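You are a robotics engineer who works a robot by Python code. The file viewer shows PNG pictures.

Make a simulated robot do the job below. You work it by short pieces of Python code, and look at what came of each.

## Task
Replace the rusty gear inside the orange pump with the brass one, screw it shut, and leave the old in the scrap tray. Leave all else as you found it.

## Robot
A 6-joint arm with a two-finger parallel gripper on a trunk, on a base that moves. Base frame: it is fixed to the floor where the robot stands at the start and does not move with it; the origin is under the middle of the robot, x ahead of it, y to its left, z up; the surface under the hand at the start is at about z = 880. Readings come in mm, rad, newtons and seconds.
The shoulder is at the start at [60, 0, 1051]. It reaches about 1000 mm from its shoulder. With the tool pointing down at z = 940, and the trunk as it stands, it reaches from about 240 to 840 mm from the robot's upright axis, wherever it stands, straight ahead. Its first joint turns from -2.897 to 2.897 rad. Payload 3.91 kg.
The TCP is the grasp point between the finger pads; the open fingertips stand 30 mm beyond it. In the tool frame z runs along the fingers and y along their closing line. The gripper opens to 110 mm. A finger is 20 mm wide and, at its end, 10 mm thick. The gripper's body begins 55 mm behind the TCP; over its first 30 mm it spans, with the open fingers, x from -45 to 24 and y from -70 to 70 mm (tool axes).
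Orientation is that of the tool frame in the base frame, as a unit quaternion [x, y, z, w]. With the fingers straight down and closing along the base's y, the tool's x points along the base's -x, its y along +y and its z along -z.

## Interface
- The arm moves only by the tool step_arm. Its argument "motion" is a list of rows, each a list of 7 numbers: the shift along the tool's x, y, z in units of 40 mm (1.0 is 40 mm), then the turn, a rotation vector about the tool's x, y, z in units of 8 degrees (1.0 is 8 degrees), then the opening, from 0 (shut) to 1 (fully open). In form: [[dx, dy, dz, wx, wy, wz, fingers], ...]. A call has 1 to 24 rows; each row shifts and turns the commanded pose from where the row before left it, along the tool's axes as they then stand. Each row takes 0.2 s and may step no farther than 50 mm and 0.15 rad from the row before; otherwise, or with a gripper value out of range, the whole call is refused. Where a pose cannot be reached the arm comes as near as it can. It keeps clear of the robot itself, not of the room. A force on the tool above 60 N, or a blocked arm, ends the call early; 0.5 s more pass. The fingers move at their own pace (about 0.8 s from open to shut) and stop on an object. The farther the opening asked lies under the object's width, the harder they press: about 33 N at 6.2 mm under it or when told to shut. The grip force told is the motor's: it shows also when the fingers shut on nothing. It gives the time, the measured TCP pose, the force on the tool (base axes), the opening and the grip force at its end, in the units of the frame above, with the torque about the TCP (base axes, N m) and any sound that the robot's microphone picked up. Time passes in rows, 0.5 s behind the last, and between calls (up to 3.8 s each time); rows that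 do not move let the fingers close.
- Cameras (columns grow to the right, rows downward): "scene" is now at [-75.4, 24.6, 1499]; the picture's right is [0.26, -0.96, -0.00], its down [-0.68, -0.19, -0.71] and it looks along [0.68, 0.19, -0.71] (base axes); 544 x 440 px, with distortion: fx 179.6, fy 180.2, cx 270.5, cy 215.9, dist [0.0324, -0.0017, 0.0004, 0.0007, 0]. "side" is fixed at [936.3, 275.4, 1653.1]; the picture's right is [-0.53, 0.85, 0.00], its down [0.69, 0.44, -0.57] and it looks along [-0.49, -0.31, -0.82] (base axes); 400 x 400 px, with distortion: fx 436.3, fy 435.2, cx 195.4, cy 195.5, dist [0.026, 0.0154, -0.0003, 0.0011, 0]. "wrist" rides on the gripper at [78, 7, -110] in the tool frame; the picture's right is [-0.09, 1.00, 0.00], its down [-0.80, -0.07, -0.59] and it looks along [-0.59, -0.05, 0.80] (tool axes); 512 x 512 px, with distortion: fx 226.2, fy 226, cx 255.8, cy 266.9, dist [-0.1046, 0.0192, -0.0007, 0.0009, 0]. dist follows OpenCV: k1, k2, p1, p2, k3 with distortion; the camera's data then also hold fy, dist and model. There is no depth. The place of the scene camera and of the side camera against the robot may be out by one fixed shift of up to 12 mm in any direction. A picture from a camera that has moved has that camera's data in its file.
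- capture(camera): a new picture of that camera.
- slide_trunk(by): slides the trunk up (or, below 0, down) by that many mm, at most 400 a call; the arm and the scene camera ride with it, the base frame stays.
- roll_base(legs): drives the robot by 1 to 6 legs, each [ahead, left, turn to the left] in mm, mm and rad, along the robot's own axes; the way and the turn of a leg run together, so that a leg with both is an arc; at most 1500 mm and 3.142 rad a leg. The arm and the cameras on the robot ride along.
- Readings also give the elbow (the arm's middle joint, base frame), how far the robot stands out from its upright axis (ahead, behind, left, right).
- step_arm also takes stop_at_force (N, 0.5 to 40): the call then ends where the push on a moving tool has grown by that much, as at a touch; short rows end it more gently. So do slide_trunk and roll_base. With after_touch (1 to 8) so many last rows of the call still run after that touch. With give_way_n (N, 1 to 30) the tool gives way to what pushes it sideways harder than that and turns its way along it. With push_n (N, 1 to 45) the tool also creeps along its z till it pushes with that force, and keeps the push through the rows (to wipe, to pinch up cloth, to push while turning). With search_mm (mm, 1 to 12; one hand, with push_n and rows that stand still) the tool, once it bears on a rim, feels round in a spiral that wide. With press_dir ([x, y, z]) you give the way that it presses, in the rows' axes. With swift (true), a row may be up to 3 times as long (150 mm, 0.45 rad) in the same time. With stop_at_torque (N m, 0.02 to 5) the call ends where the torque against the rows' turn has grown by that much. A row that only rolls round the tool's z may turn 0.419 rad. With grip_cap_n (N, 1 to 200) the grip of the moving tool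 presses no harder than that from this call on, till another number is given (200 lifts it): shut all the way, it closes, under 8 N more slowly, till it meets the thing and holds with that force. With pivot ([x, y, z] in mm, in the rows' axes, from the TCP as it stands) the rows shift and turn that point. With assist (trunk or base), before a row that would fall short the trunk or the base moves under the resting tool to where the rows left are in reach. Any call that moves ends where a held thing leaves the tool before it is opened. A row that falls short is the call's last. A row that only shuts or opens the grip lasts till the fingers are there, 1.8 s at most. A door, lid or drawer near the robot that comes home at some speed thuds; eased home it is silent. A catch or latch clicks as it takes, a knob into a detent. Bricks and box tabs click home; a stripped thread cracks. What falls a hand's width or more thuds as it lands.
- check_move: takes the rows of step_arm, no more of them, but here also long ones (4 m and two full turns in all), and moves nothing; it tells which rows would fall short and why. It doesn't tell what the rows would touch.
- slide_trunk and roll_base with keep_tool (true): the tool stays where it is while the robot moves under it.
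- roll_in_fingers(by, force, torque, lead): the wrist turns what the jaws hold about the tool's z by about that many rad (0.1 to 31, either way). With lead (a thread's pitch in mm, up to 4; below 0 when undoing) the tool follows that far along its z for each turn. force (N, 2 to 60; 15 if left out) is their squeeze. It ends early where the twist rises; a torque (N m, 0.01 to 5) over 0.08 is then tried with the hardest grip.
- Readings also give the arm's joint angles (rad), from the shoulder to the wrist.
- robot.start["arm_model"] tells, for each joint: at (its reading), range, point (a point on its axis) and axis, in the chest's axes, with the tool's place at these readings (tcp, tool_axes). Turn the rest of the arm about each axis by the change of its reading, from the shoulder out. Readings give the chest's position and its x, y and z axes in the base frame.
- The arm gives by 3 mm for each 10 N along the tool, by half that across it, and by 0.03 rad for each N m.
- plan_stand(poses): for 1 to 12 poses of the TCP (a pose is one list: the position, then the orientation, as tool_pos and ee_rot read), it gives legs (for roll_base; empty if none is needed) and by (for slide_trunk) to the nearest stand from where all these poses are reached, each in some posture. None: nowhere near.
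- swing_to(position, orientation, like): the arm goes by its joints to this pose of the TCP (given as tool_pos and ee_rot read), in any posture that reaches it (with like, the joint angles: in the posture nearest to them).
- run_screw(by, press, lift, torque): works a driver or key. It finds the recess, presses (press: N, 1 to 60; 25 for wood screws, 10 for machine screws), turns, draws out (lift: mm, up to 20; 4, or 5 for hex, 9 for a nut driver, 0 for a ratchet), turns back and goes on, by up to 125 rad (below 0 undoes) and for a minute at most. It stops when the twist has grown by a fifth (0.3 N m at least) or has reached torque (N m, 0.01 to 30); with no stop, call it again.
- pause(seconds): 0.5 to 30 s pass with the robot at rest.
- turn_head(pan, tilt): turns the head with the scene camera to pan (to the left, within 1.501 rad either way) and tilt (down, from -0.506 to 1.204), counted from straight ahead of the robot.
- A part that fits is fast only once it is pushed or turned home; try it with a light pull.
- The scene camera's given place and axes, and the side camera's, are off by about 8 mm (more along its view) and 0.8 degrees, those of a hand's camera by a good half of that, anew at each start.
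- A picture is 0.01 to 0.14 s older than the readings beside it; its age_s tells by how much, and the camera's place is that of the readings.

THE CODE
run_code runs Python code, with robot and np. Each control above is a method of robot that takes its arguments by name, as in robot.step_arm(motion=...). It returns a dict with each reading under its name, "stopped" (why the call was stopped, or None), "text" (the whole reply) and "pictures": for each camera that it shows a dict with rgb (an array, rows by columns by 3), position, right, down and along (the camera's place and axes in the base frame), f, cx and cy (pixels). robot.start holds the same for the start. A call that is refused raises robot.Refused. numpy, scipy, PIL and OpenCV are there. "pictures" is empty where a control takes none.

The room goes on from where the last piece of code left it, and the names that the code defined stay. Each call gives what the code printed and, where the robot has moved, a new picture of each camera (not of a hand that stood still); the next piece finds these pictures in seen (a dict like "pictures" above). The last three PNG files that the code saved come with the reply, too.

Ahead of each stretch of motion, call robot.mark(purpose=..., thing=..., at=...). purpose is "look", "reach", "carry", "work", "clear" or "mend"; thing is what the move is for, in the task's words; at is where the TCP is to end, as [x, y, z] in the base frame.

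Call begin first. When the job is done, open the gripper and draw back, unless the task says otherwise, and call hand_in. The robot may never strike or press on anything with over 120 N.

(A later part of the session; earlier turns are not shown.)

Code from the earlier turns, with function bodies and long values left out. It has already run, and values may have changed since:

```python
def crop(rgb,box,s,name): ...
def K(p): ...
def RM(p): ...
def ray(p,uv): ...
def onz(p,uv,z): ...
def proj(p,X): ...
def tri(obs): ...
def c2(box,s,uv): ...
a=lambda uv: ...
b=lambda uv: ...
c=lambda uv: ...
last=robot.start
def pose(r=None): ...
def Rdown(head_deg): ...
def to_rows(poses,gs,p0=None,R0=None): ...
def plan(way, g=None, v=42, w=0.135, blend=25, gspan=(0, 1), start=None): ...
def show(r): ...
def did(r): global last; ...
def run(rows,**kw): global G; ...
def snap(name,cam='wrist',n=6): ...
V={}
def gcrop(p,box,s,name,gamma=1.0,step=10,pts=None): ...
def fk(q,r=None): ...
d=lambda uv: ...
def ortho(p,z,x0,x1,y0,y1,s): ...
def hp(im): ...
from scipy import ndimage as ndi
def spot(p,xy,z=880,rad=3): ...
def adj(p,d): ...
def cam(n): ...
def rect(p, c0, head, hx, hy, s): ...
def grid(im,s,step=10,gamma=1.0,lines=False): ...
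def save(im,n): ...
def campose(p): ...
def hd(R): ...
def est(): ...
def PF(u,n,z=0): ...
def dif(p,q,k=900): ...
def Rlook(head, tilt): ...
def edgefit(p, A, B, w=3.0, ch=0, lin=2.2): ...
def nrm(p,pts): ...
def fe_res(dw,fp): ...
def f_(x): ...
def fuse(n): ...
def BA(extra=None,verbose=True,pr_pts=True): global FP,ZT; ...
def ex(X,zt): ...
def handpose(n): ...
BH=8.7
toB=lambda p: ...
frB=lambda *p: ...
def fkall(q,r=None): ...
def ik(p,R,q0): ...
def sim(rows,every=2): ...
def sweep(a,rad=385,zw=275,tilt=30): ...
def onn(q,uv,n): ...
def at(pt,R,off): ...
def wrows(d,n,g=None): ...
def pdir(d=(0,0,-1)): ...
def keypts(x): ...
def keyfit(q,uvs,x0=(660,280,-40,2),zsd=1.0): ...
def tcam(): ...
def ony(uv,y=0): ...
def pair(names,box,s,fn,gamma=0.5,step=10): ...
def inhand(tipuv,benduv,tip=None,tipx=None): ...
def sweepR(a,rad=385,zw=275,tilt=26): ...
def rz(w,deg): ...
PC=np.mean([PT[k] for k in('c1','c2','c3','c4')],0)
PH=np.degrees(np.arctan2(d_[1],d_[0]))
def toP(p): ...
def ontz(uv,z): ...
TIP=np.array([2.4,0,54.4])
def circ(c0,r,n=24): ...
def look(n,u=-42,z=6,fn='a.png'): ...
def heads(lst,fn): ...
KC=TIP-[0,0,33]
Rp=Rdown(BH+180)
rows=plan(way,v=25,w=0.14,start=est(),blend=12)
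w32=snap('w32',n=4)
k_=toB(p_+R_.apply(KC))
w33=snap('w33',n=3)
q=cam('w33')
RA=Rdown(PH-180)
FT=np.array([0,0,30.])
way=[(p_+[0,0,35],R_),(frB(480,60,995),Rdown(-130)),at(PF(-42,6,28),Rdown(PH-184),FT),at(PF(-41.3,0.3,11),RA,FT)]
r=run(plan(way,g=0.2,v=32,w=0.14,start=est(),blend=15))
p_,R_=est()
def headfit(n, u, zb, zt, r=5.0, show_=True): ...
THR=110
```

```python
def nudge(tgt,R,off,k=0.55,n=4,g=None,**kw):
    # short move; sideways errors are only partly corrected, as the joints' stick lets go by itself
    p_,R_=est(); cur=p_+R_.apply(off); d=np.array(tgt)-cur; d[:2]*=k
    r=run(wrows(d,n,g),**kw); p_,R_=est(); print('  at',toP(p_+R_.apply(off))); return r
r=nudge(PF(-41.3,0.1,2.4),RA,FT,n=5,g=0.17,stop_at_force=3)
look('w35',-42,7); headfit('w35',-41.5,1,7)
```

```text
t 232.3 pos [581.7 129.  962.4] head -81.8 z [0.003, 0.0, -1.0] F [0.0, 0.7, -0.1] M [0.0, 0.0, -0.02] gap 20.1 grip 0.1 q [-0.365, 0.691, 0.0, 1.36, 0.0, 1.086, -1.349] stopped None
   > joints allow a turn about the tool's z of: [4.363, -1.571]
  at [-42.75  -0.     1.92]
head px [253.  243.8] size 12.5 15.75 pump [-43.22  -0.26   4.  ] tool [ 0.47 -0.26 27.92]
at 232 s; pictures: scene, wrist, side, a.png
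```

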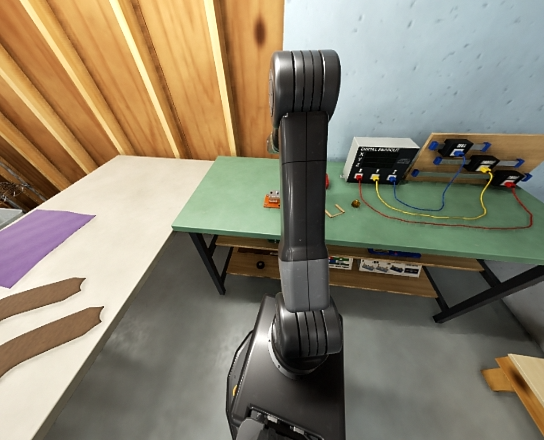

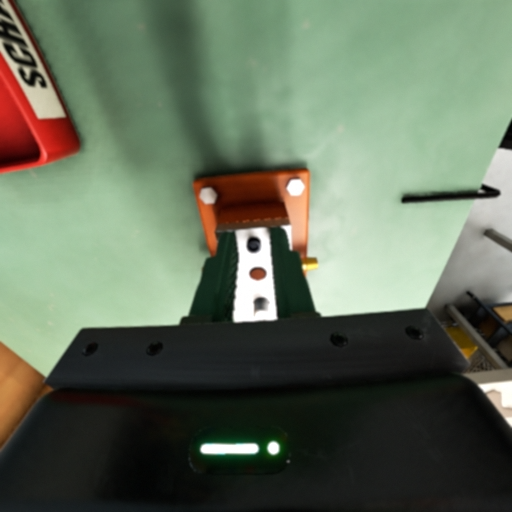

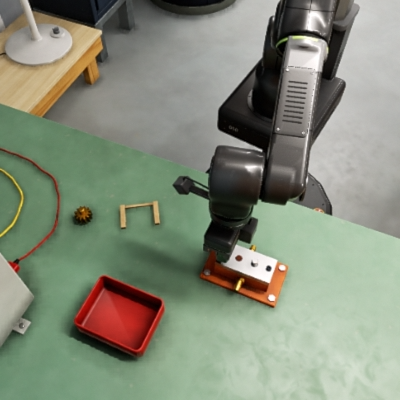

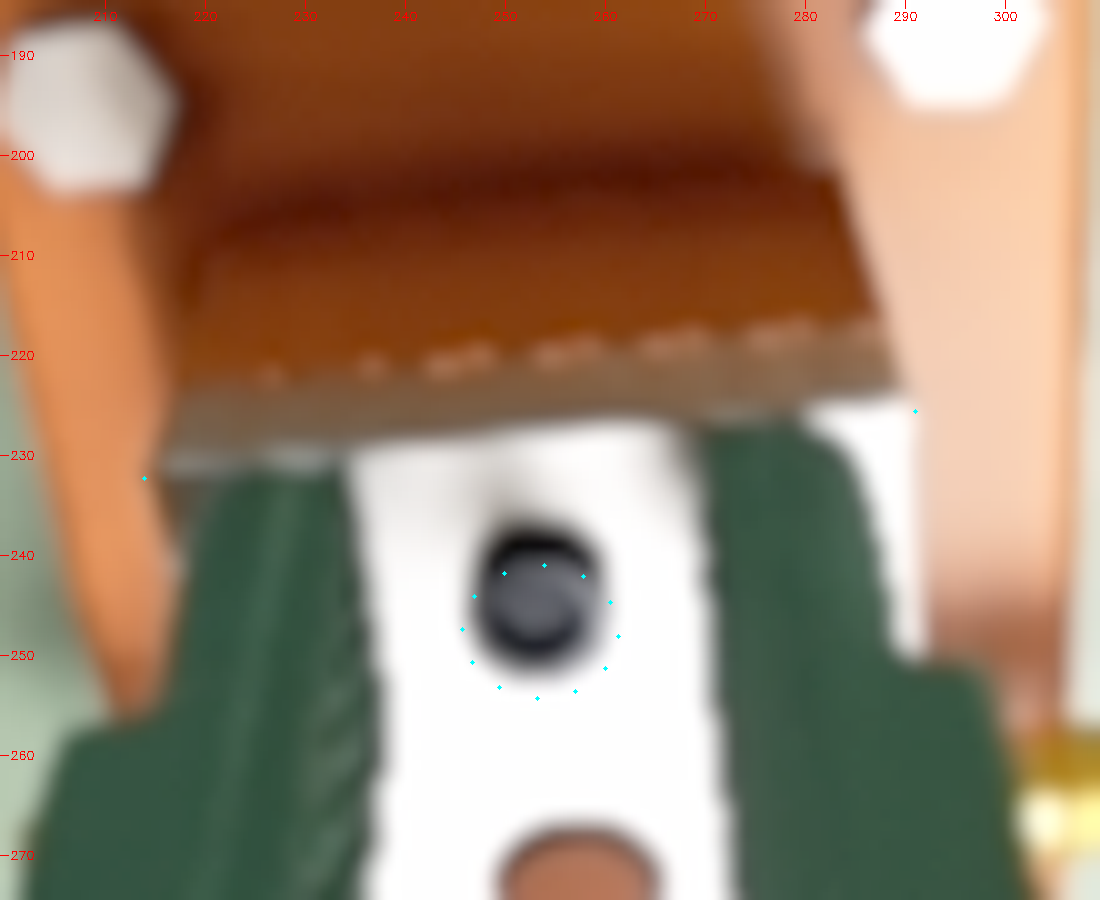

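```python
robot.mark(purpose='work',thing='cover screw',at=(est()[0]+[0,0,6]).tolist())
r=did(robot.roll_in_fingers(by=-6.2,force=15,lead=-1.0))
p_,R_=est(); print(toP(p_+R_.apply(FT)))
look('w36',-42,8); headfit('w36',-42,2,8)
```

```text
t 249.0 pos [581.6 129.6 965.6] head -86.2 z [-0.001, 0.001, -1.0] F [-0.2, -0.8, -0.1] M [0.0, -0.02, -0.01] gap 15.8 grip 0.1 q [-0.365, 0.691, 0.0, 1.353, 0.002, 1.1, -1.274] stopped None
   > mean force: [0.11, -0.91, -3.02]
   > fingers rolled: -6.196
   > strokes: 3
[-41.14   0.57   5.55]
head px [255.2 237.2] size 17.75 23.0 pump [-44.74   2.38   5.  ] tool [ 3.73  1.5  30.54]
at 249 s; pictures: scene, wrist, side, a.png
```

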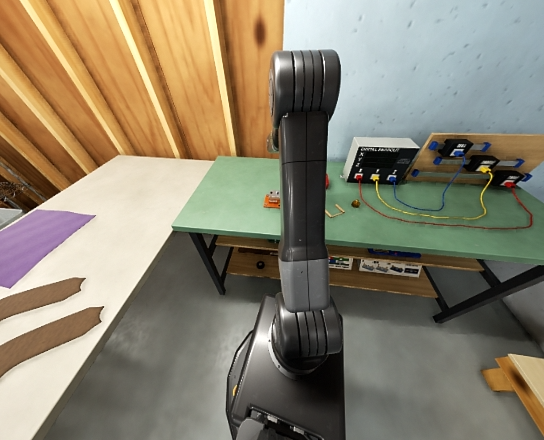

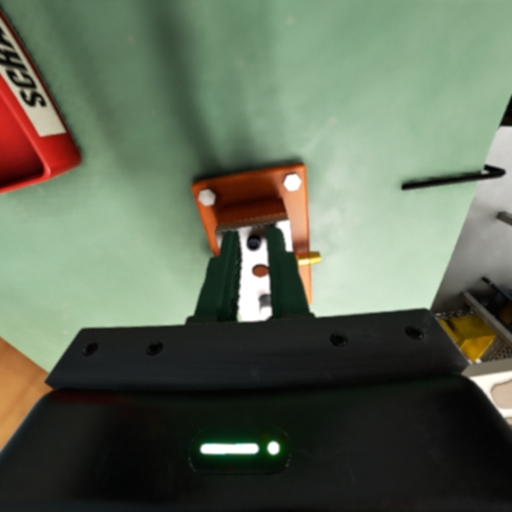

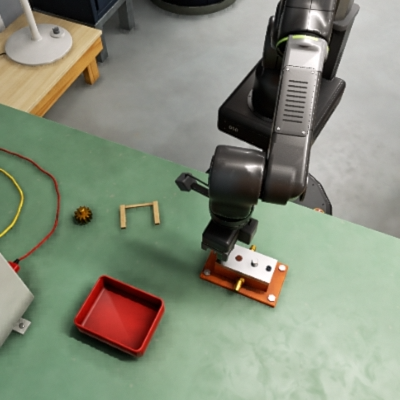

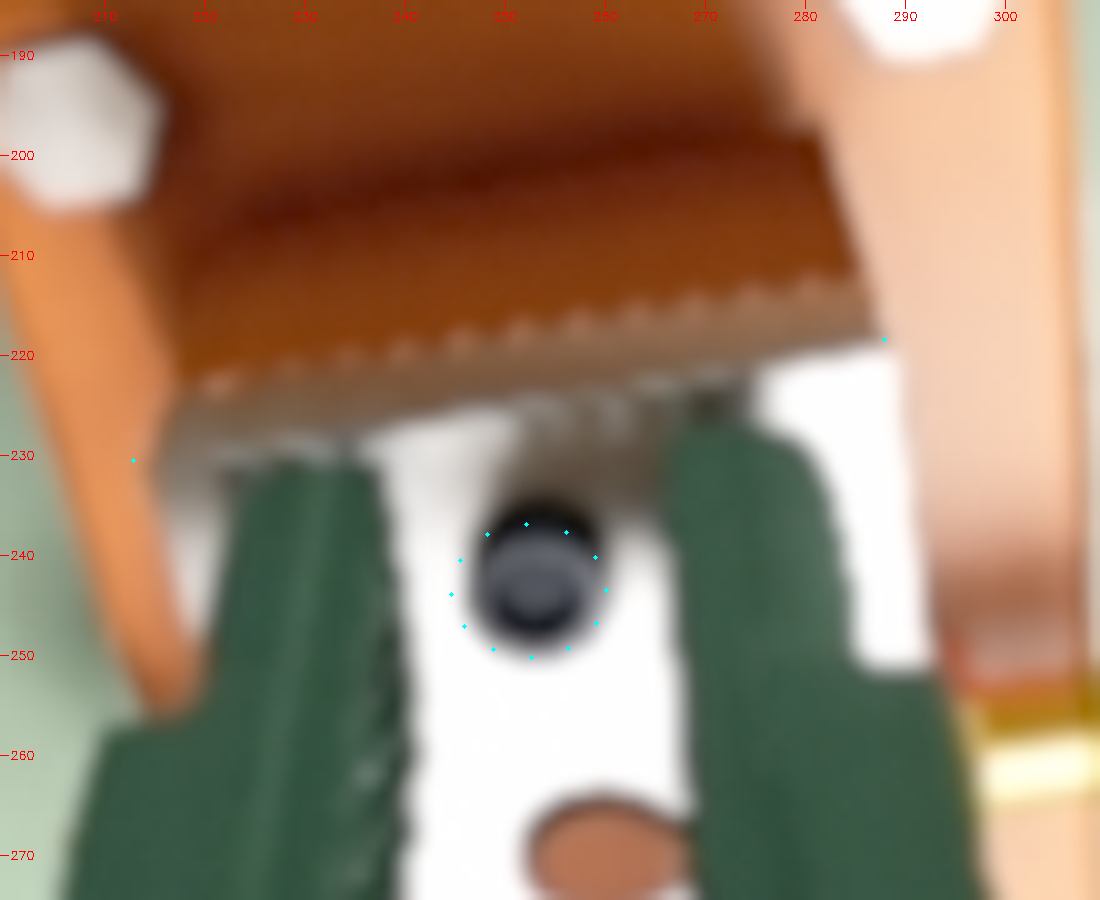

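```python
def q6(): return last['joint angles'][6]
def rollrows(a,g):
    n=int(np.ceil(abs(a)/0.41)); return [[0,0,0,0,0,float(a/n/np.radians(8)),g]]*n
def meanF(): return np.array(last.get('mean force',last['contact_force']))
GO,GS=13/110,5/110
def zrow(up,g): return [0,0,-up/40,0,0,0,g]
def unscrew_stroke(drop=1.2):
    run([zrow(-drop,GO)]+rollrows(2.85-q6(),GO))
    a_=-2.85-q6()
    run([zrow(0,GS)]+rollrows(a_,GS)+[zrow(0.75+1.2,GS)]+[zrow(0,GS)]*3)
    p_,R_=est(); print('  turned',a_,'tip',toP(p_+R_.apply(FT)),'pull',meanF())
unscrew_stroke(2.6)
look('w37',-42,8)
```

```text
t 251.9 pos [583.4 129.4 962.2] head 37.7 z [-0.006, 0.006, -1.0] F [-0.2, -0.3, -0.2] M [-0.01, 0.01, -0.03] gap 13.1 grip 0.0 q [-0.361, 0.696, 0.0, 1.349, 0.009, 1.1, 2.841] stopped None
   > joints allow a turn about the tool's z of: [0.175, -5.76]
t 256.2 pos [583.3 129.6 962.6] head 4.2 z [0.004, 0.006, -1.0] F [2.9, 0.4, -2.9] M [-0.02, -0.1, -0.01] gap 8.9 grip 21.8 q [-0.363, 0.689, 0.0, 1.358, 0.003, 1.087, -2.854] stopped None
   > mean force: [3.49, -0.4, -3.18]
   > joints allow a turn about the tool's z of: [5.76, -0.175]
  turned -5.691000000000001 tip [-42.09  -1.09   3.57] pull [ 3.49 -0.4  -3.18]
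at 256 s; pictures: scene, wrist, side, a.png
```

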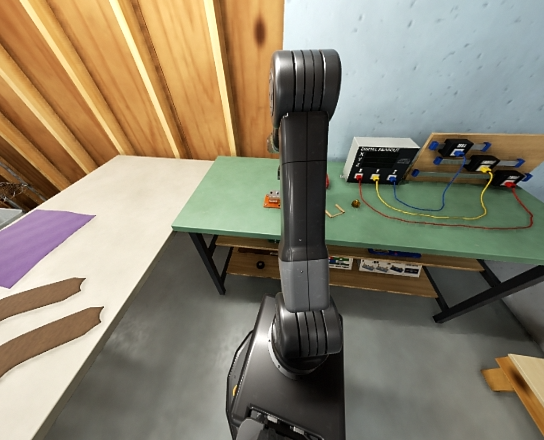

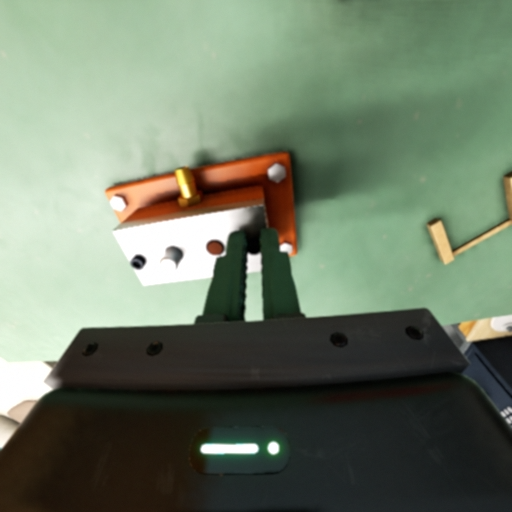

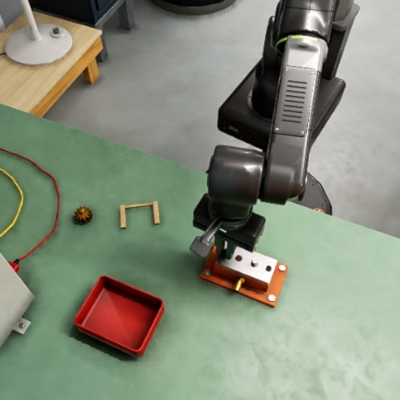

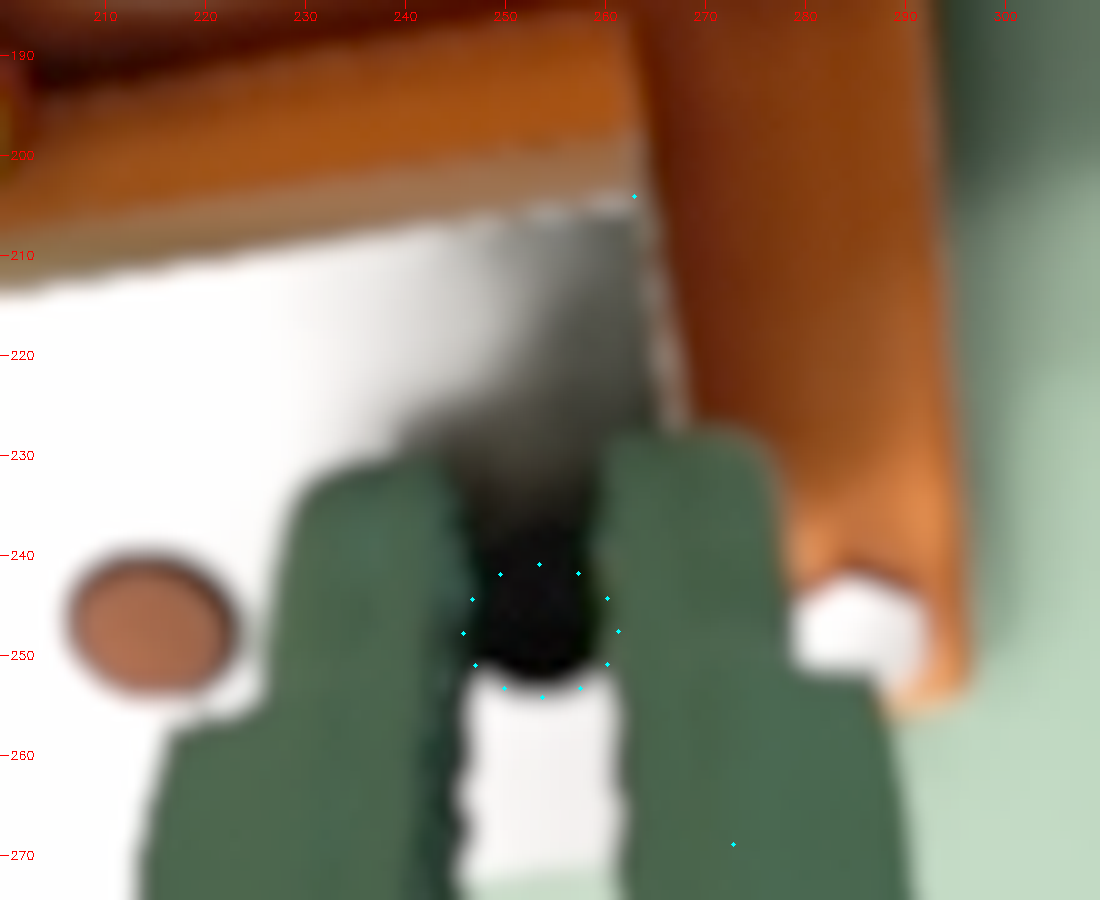

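```python
QUIET=True
_show=show
def show(r):
    if not QUIET or r['stopped'] or 'sound' in r['text'] or 'reach' in r['text']: _show(r)
def unscrew_stroke(drop=1.25,lo=-2.85,hi=2.85,rise=0.72):
    F=meanF(); 
    run([zrow(0,GO)]+wrows([0.06*F[0],0.06*F[1],-drop],1,GO)+rollrows(hi-q6(),GO))
    f0=last['contact_force']; a_=lo-q6()
    run([zrow(0,GS)]+rollrows(a_,GS)+[zrow(rise+1.25,GS)]+[zrow(0,GS)]*3)
    p_,R_=est(); print('  t',last['time'],'turned %.2f'%a_,'tip',toP(p_+R_.apply(FT)),'open F',f0,'pull',meanF(),'M',last['moment'],'gap',last['finger_gap'],[k for k in last if k not in robot.start and k not in('mean force',"joints allow a turn about the tool's z of")])
for i in range(6):
    unscrew_stroke()
    if last['stopped'] or meanF()[2]>-1.0 or last['finger_gap']<8: break
look('w38',-42,10)
```

```text
t 265.1 turned -5.71 tip [-41.92  -0.38   4.59] open F [0.3, -0.3, -0.5] pull [-0.26 -0.65 -0.09] M [0.0, 0.03, 0.04] gap 8.4 []
at 265 s; pictures: scene, wrist, side, a.png
```

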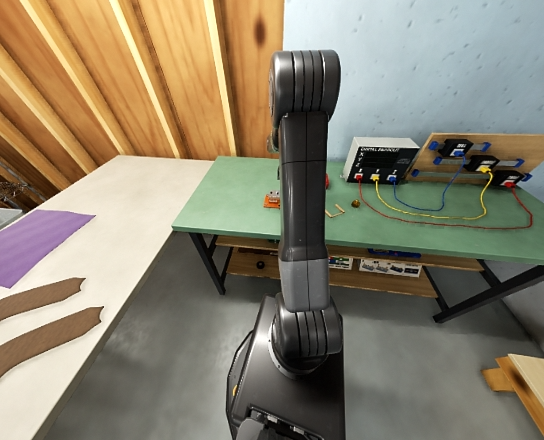

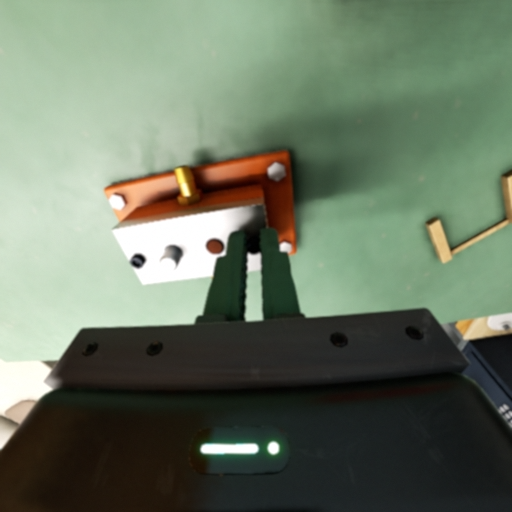

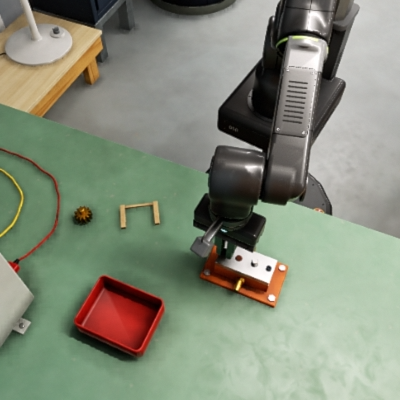

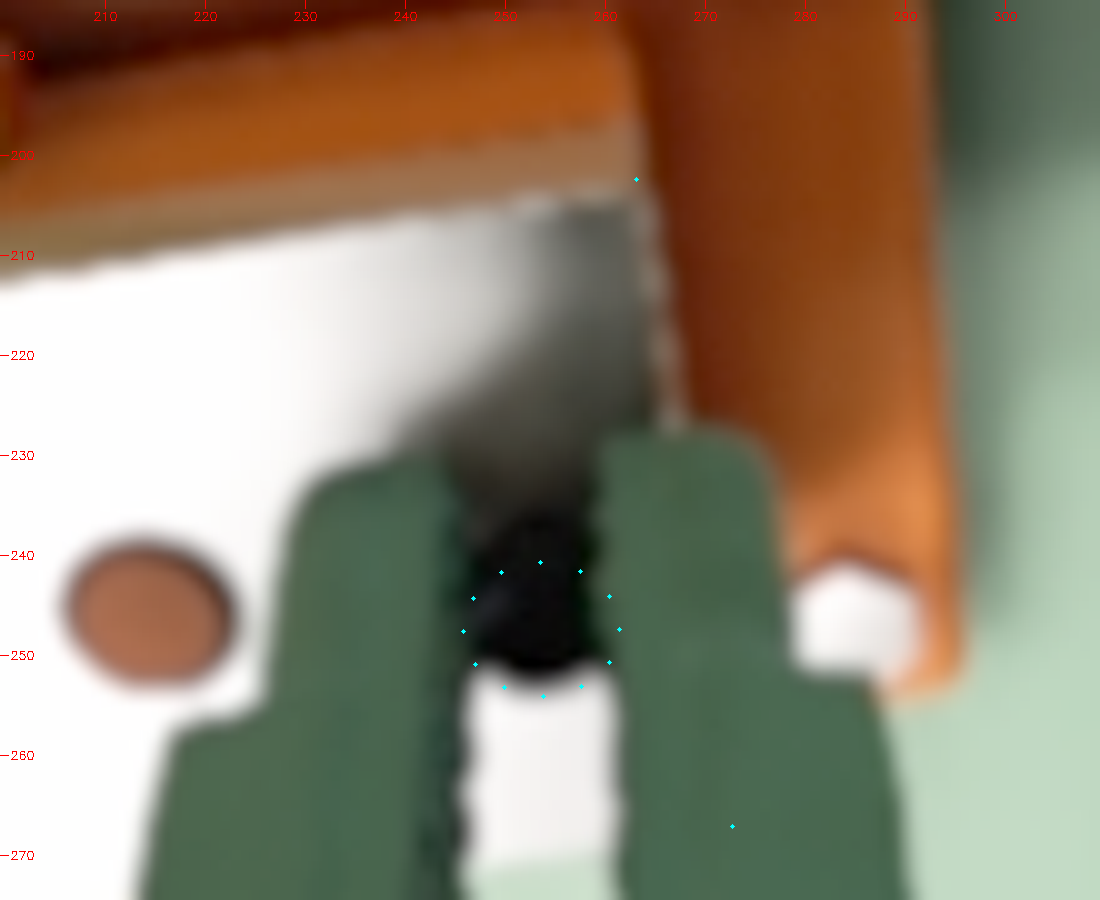

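```python
QUIET=False
r=run([zrow(1,GS)]*3+[zrow(0,GS)]*3,stop_at_force=5)
p_,R_=est(); print(toP(p_+R_.apply(FT)))
look('w39',-42,12)
```

```text
t 266.4 pos [582.8 130.4 964. ] head 4.5 z [-0.002, -0.002, -1.0] F [0.4, -0.9, -1.5] M [0.01, 0.01, 0.01] gap 8.4 grip 22.0 q [-0.365, 0.691, 0.0, 1.354, -0.002, 1.096, -2.854] stopped stopped in row 4: the force on the tool changed by as much as was asked; the commanded pose now lies on the row's line, as far along as the tool got
   > joints allow a turn about the tool's z of: [5.76, -0.175]
   > stopped in row 4: the force on the tool changed by as much as was asked; the commanded pose now lies on the row's line, as far along as the tool got
[-41.95  -0.38   4.61]
at 266 s; pictures: scene, wrist, side, a.png
```

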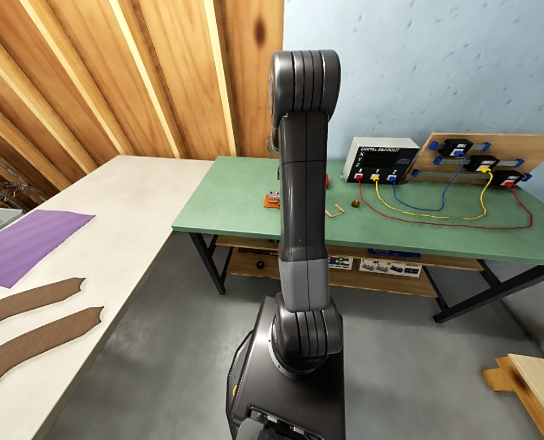

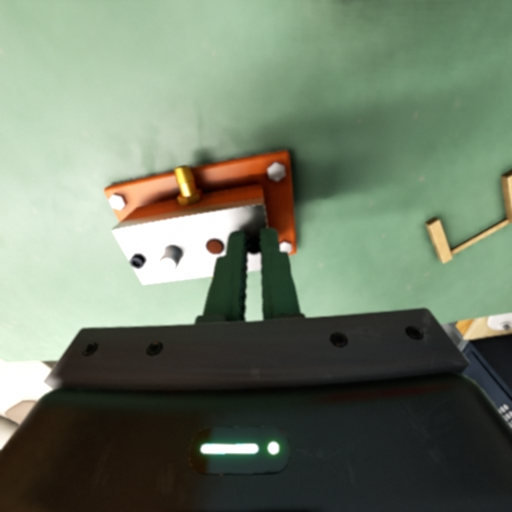

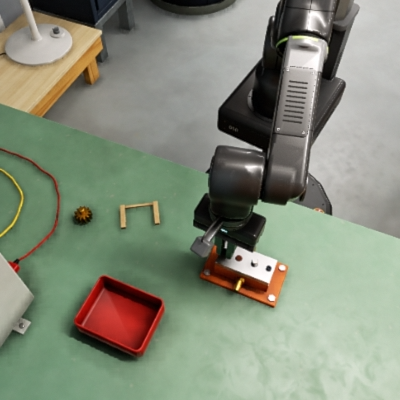

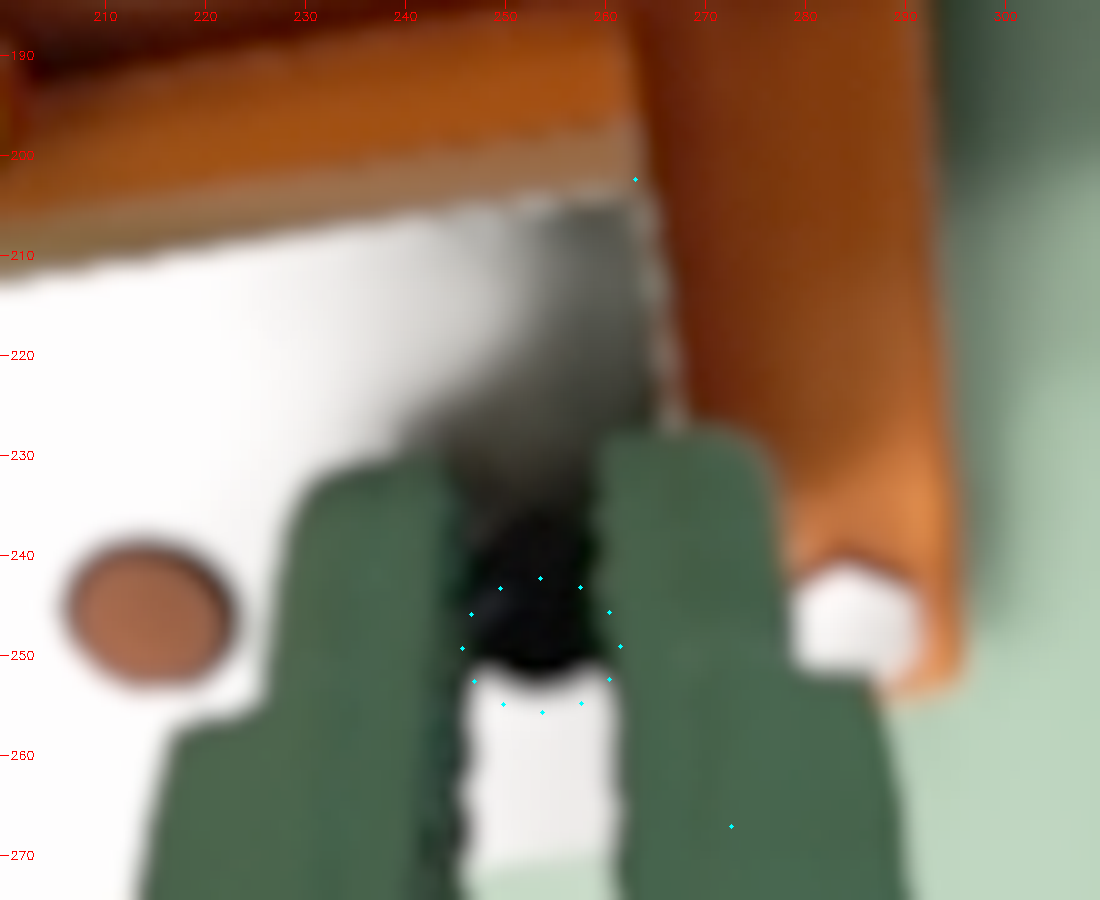

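```python
QUIET=True; TURN={'A':6.28+6.2+5.69+5.71,'B':3.18+0.56}
def unscrew_stroke(s,drop=2.7,lo=-2.85,hi=2.85,up=3.3):
    F=meanF(); 
    run([zrow(0,GO)]+wrows([0.04*F[0],0.04*F[1],-drop],1,GO)+rollrows(hi-q6(),GO))
    f0=last['contact_force']; a_=lo-q6()
    run([zrow(0,GS)]+rollrows(a_,GS)+[zrow(up,GS)]+[zrow(0,GS)]*3); TURN[s]-=a_
    p_,R_=est(); print('  t',last['time'],'turns %.2f'%(TURN[s]/6.283),'tip',toP(p_+R_.apply(FT)),'open F',f0,'pull',meanF(),last['contact_force'][2],'M',last['moment'],'gap',last['finger_gap'])
for i in range(7):
    unscrew_stroke('A',drop=1.0 if i==0 else 2.7)
    if last['stopped'] or min(meanF()[2],last['contact_force'][2]+0.5)>-1.2 or last['finger_gap']<7.5: break
look('w40',-42,12)
```

```text
t 274.6 turns 4.71 tip [-42.01  -0.34   3.9 ] open F [-0.1, 0.0, -0.6] pull [-0.77  1.9  -8.28] -8.7 M [0.03, 0.08, 0.0] gap 8.9
  t 283.6 turns 5.61 tip [-40.75   1.17   6.65] open F [0.2, -0.3, 0.4] pull [ 0.66 -0.66 -0.1 ] -0.8 M [0.04, -0.01, 0.04] gap 8.4
at 284 s; pictures: scene, wrist, side, a.png
```

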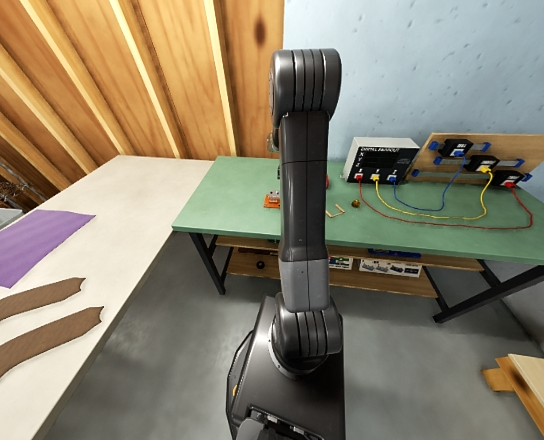

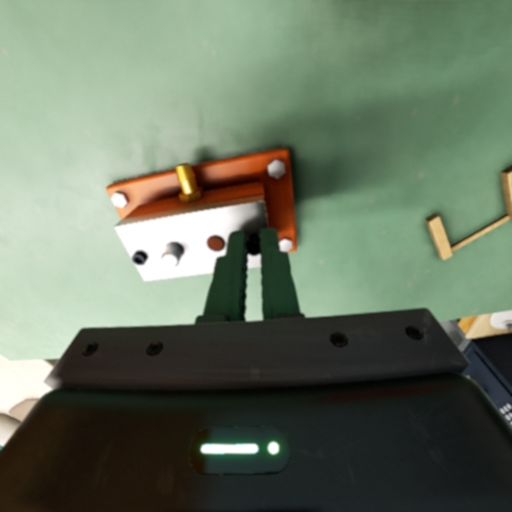

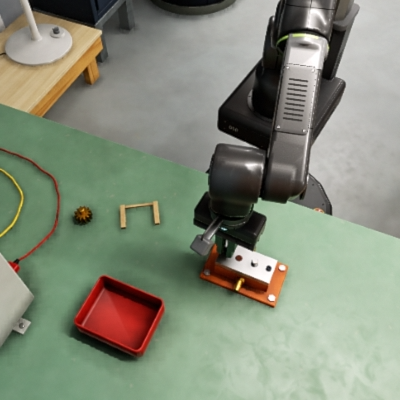

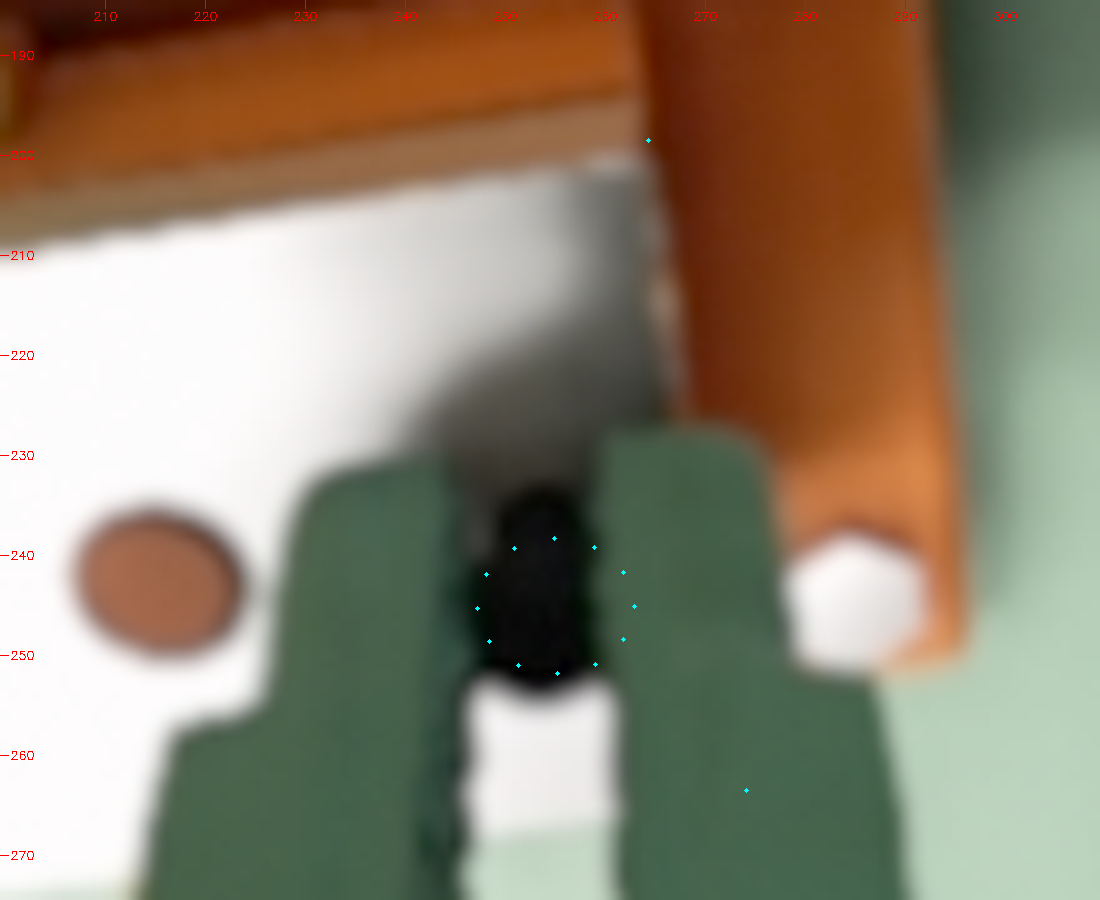

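```python
QUIET=False
r=run([zrow(-1,GS)]*2+[zrow(0,GO)])
p_,R_=est(); RBs=Rdown(-150)
robot.mark(purpose='reach',thing='cover screw',at=at(PF(42.5,0,2),RBs,FT)[0].tolist())
way=[(p_+[0,0,12],R_),at(PF(-25,0,26),Rdown(-25),FT),at(PF(40,0,26),Rdown(-140),FT),at(PF(42.7,0,9),RBs,FT)]
r=run(plan(way,g=14/110,v=12,w=0.145,start=est(),blend=5))
p_,R_=est(); print(toP(p_+R_.apply(FT)))
look('w41',42,5); THR=70; dB=headfit('w41',42.5,0.5,5.5)
```

```text
t 284.7 pos [583.  131.3 965.1] head 3.9 z [-0.004, 0.002, -1.0] F [0.1, -0.6, -0.1] M [-0.03, -0.03, 0.0] gap 12.4 grip 0.1 q [-0.365, 0.691, 0.0, 1.351, 0.002, 1.101, -2.847] stopped None
   > joints allow a turn about the tool's z of: [5.76, -0.175]
t 289.4 pos [570.8 213.5 969.7] head -149.7 z [-0.002, -0.001, -1.0] F [0.2, 0.4, -0.2] M [0.01, -0.01, 0.02] gap 12.4 grip 0.1 q [-0.513, 0.712, 0.0, 1.3, 0.002, 1.129, -0.014] stopped None
   > joints allow a turn about the tool's z of: [2.967, -2.967]
[42.52 -0.88 10.31]
head px [252.5 236.7] size 24.75 27.75 pump [41.68 -0.61  3.  ] tool [ 0.56 -0.67 37.31]
at 289 s; pictures: scene, wrist, side, a.png
```

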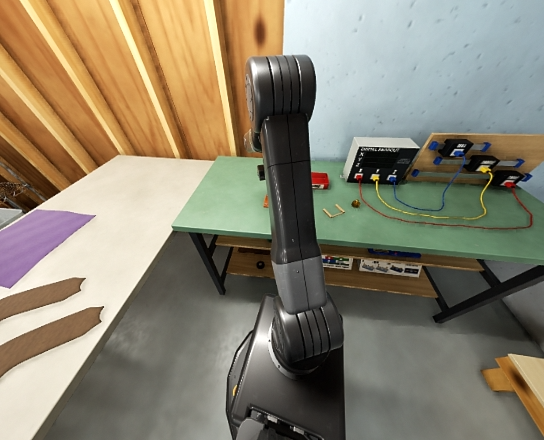

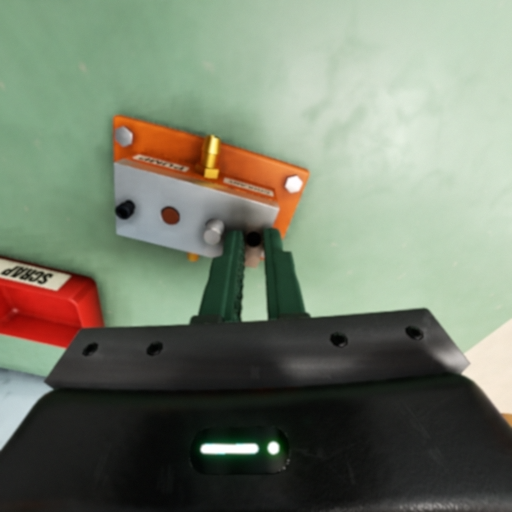

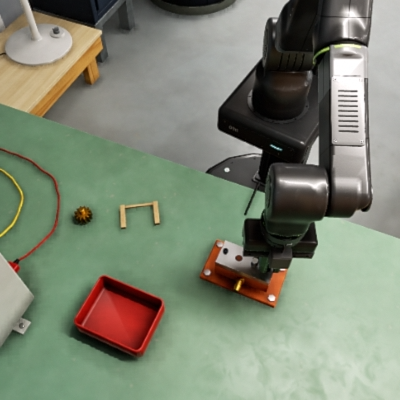

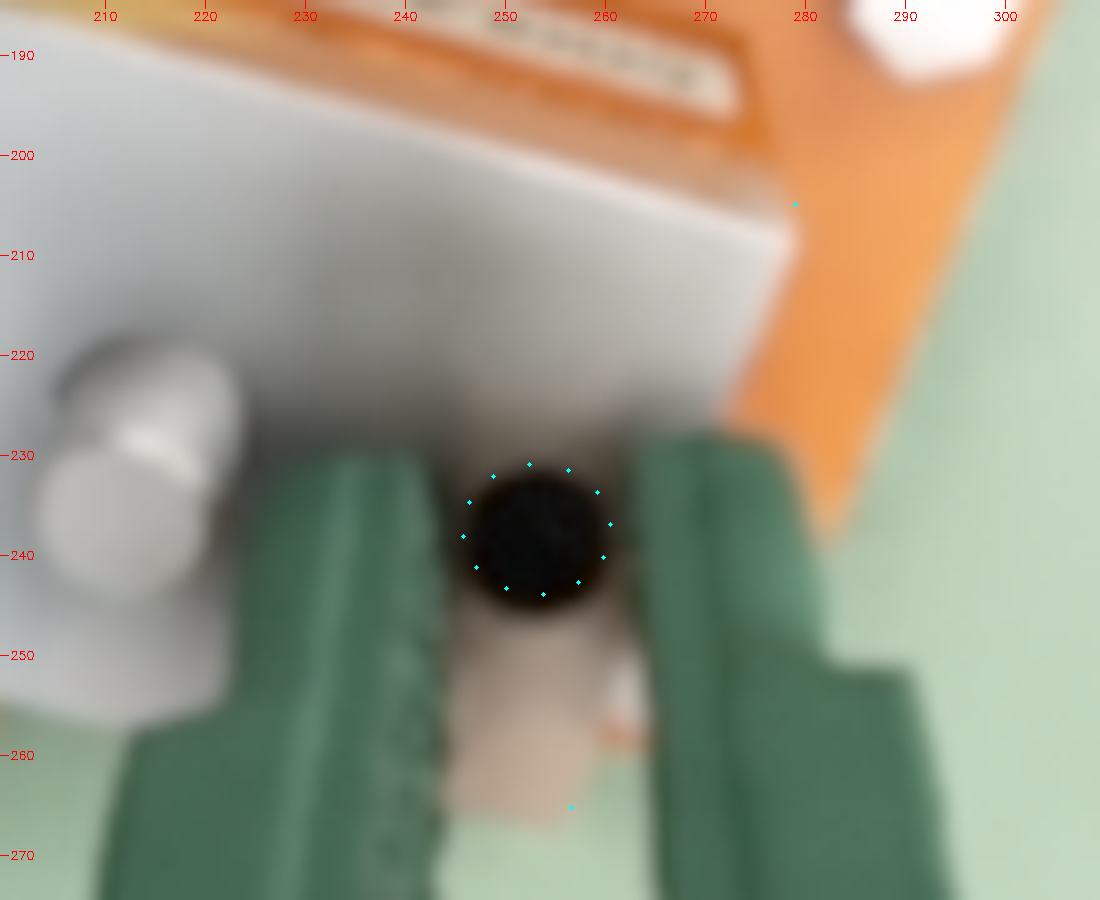

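```python
THR=22; dB=headfit('w41',42,1,6)
p_,R_=est(); tg=p_+dB; tg[2]=PC[2]+2.2
r=nudge(tg,RBs,FT,n=5,g=GO,k=0.7,stop_at_force=3)
look('w42',42,5); THR=16; headfit('w42',42,1,6)
```

```text
head px [252.7 238.1] size 20.5 15.0 pump [42.07 -1.36  3.5 ] tool [-0.28 -0.59 36.81]
t 291.2 pos [569.2 212.1 962.3] head -149.6 z [-0.004, -0.001, -1.0] F [-0.3, -0.8, 0.1] M [-0.04, 0.01, -0.05] gap 12.4 grip 0.2 q [-0.513, 0.721, 0.0, 1.307, 0.002, 1.114, -0.016] stopped stopped in row 5: the force on the tool changed by as much as was asked; the commanded pose now lies on the row's line, as far along as the tool got
   > joints allow a turn about the tool's z of: [2.967, -2.967]
   > stopped in row 5: the force on the tool changed by as much as was asked; the commanded pose now lies on the row's line, as far along as the tool got
  at [41.7   0.32  2.54]
head px [253.4 243.3] size 19.5 17.75 pump [41.61  0.42  3.5 ] tool [ 0.12 -0.04 29.05]
at 291 s; pictures: scene, wrist, side, a.png
```

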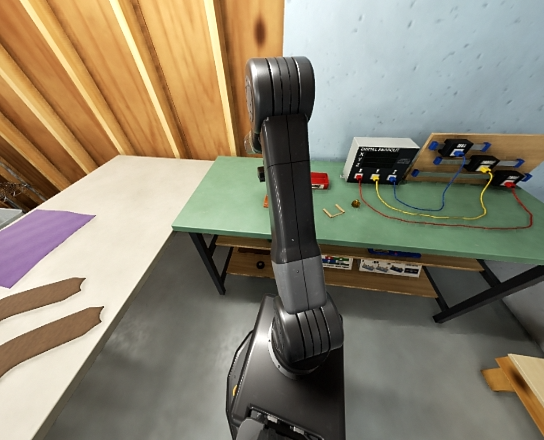

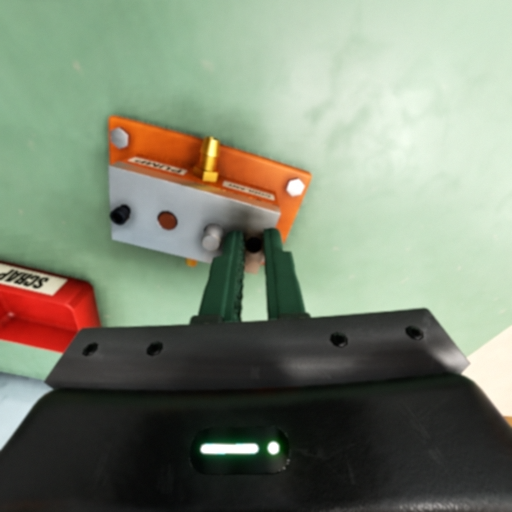

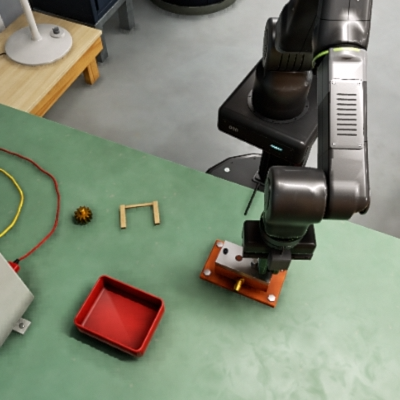

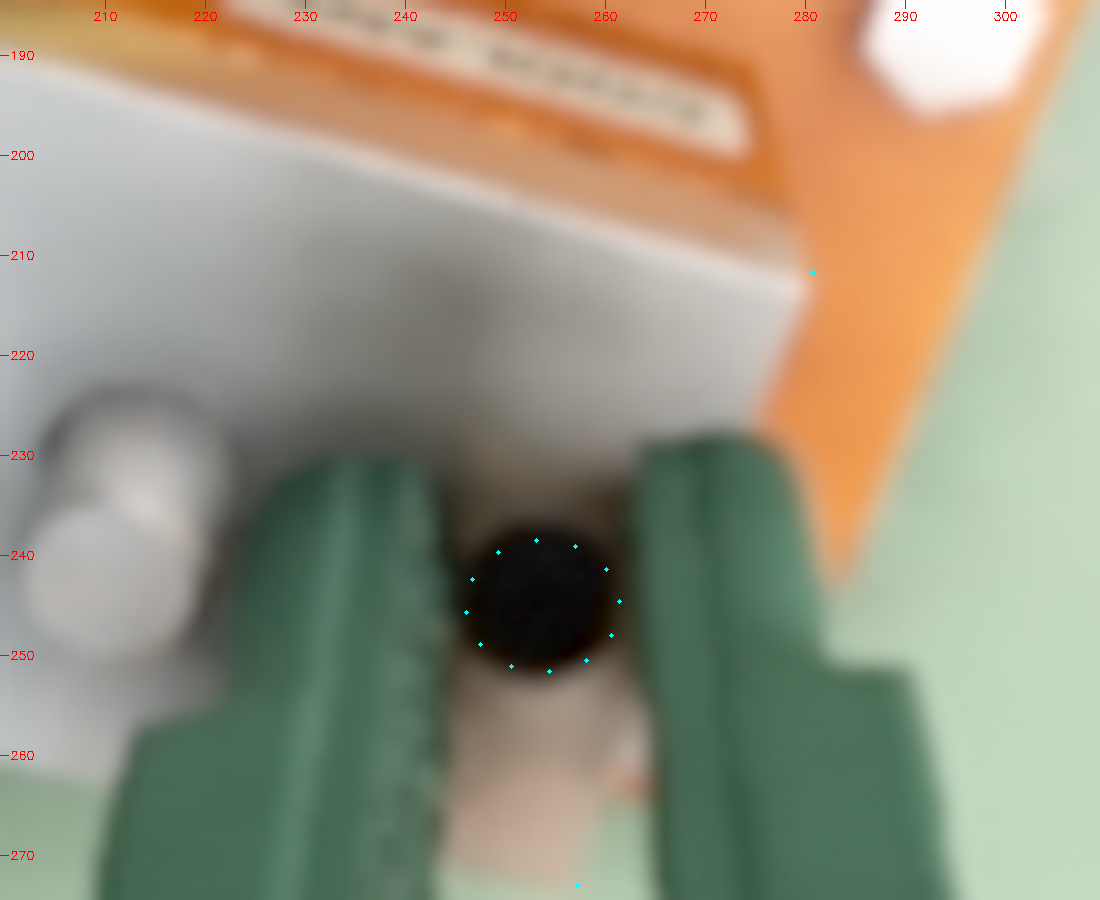

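```python
QUIET=True; GO=12.5/110
robot.mark(purpose='work',thing='cover screw',at=(est()[0]+[0,0,5]).tolist())
a_=-2.85-q6(); run([zrow(0.8,GO),zrow(0,GS)]+rollrows(a_,GS)); TURN['B']-=a_; _show(last)
def plain_stroke(s,up=0.7,lo=-2.85,hi=2.85,**kw):
    F=np.array(last['contact_force'])
    run([zrow(0,GO)]+wrows([0.04*F[0],0.04*F[1],up],1,GO)+rollrows(hi-q6(),GO),**kw)
    if last['stopped']: return
    f0=last['contact_force']; a_=lo-q6()
    run([zrow(0,GS)]+rollrows(a_,GS)); TURN[s]-=a_
    p_,R_=est(); print('  t',last['time'],'turns %.2f'%(TURN[s]/6.283),'tip',toP(p_+R_.apply(FT)),'open F',f0,'F',last['contact_force'],'M',last['moment'],'gap',last['finger_gap'])
for i in range(4):
    plain_stroke('B',up=0.4 if i==0 else 0.6,**({'stop_at_force':8} if i==0 else {}))
    if last['stopped'] or last['finger_gap']<7.5: break
look('w43',42,9)
```

```text
t 293.6 pos [567.8 212.7 963.8] head 12.6 z [0.004, -0.002, -1.0] F [3.2, -0.4, 1.9] M [0.0, -0.02, 0.0] gap 8.3 grip 23.1 q [-0.515, 0.716, 0.0, 1.312, -0.005, 1.107, -2.843] stopped None
   > joints allow a turn about the tool's z of: [5.76, -0.175]
  t 301.5 turns 1.95 tip [41.47  0.23  4.31] open F [-0.1, 0.0, 0.3] F [-2.0, 0.3, 5.7] M [-0.01, 0.05, 0.0] gap 9.0
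  t 309.4 turns 2.86 tip [42.51  0.58  3.71] open F [0.1, -0.1, 0.2] F [-3.3, -0.9, 0.4] M [0.03, 0.09, -0.02] gap 8.6
  t 317.2 turns 3.77 tip [41.64  0.81  5.94] open F [0.2, -1.0, 0.2] F [1.7, 1.2, 5.1] M [0.06, -0.06, -0.01] gap 9.0
  t 325.4 turns 4.68 tip [41.59  0.36  6.28] open F [-0.3, 0.7, 0.8] F [3.3, -0.6, 1.8] M [0.02, -0.05, -0.04] gap 8.8
at 325 s; pictures: scene, wrist, side, a.png
```

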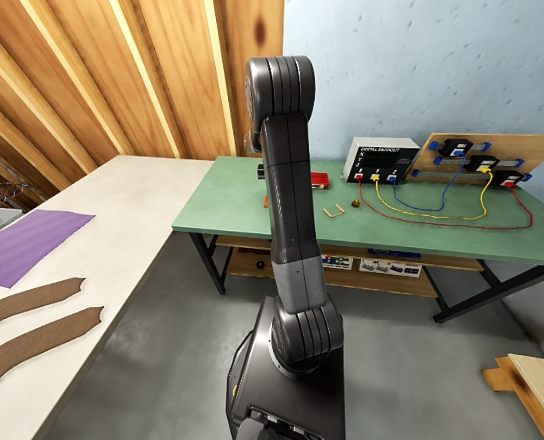

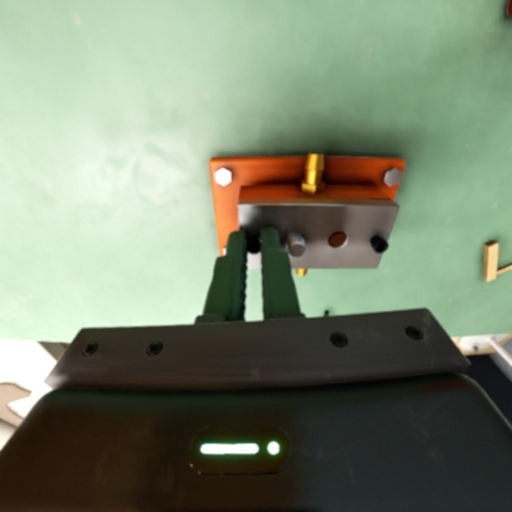

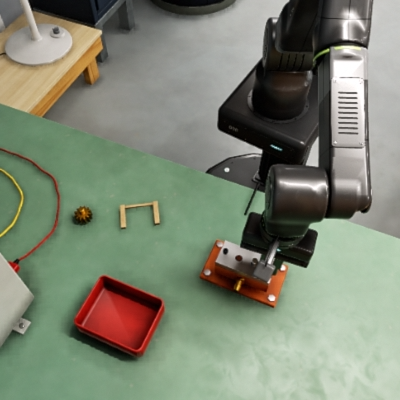

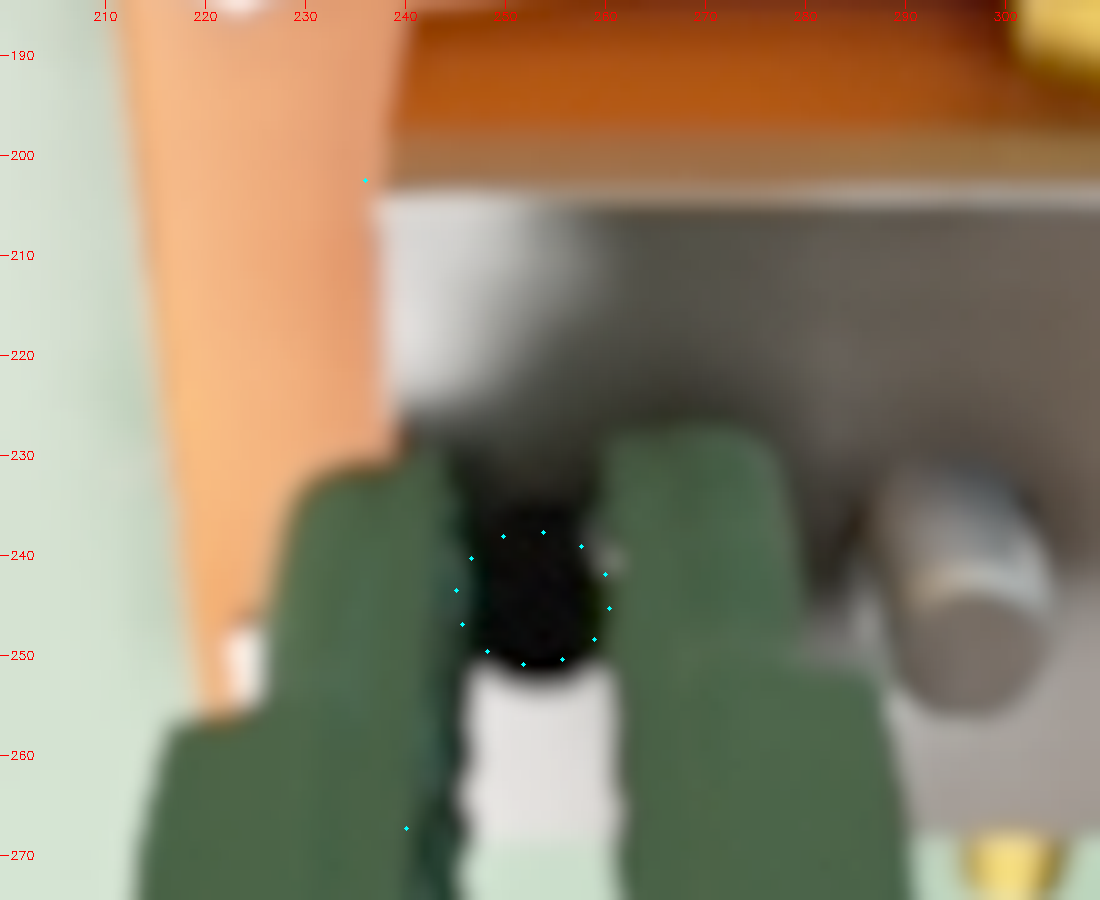

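```python
unscrew_stroke('B',drop=0.3,up=3.8)
look('w44',42,12)
```

```text
t 333.6 turns 5.59 tip [41.7  -0.08  8.52] open F [-0.2, 0.2, -0.4] pull [ 0.18  0.25 -0.03] -0.2 M [0.02, 0.0, -0.02] gap 8.4
at 334 s; pictures: scene, wrist, side, a.png
```

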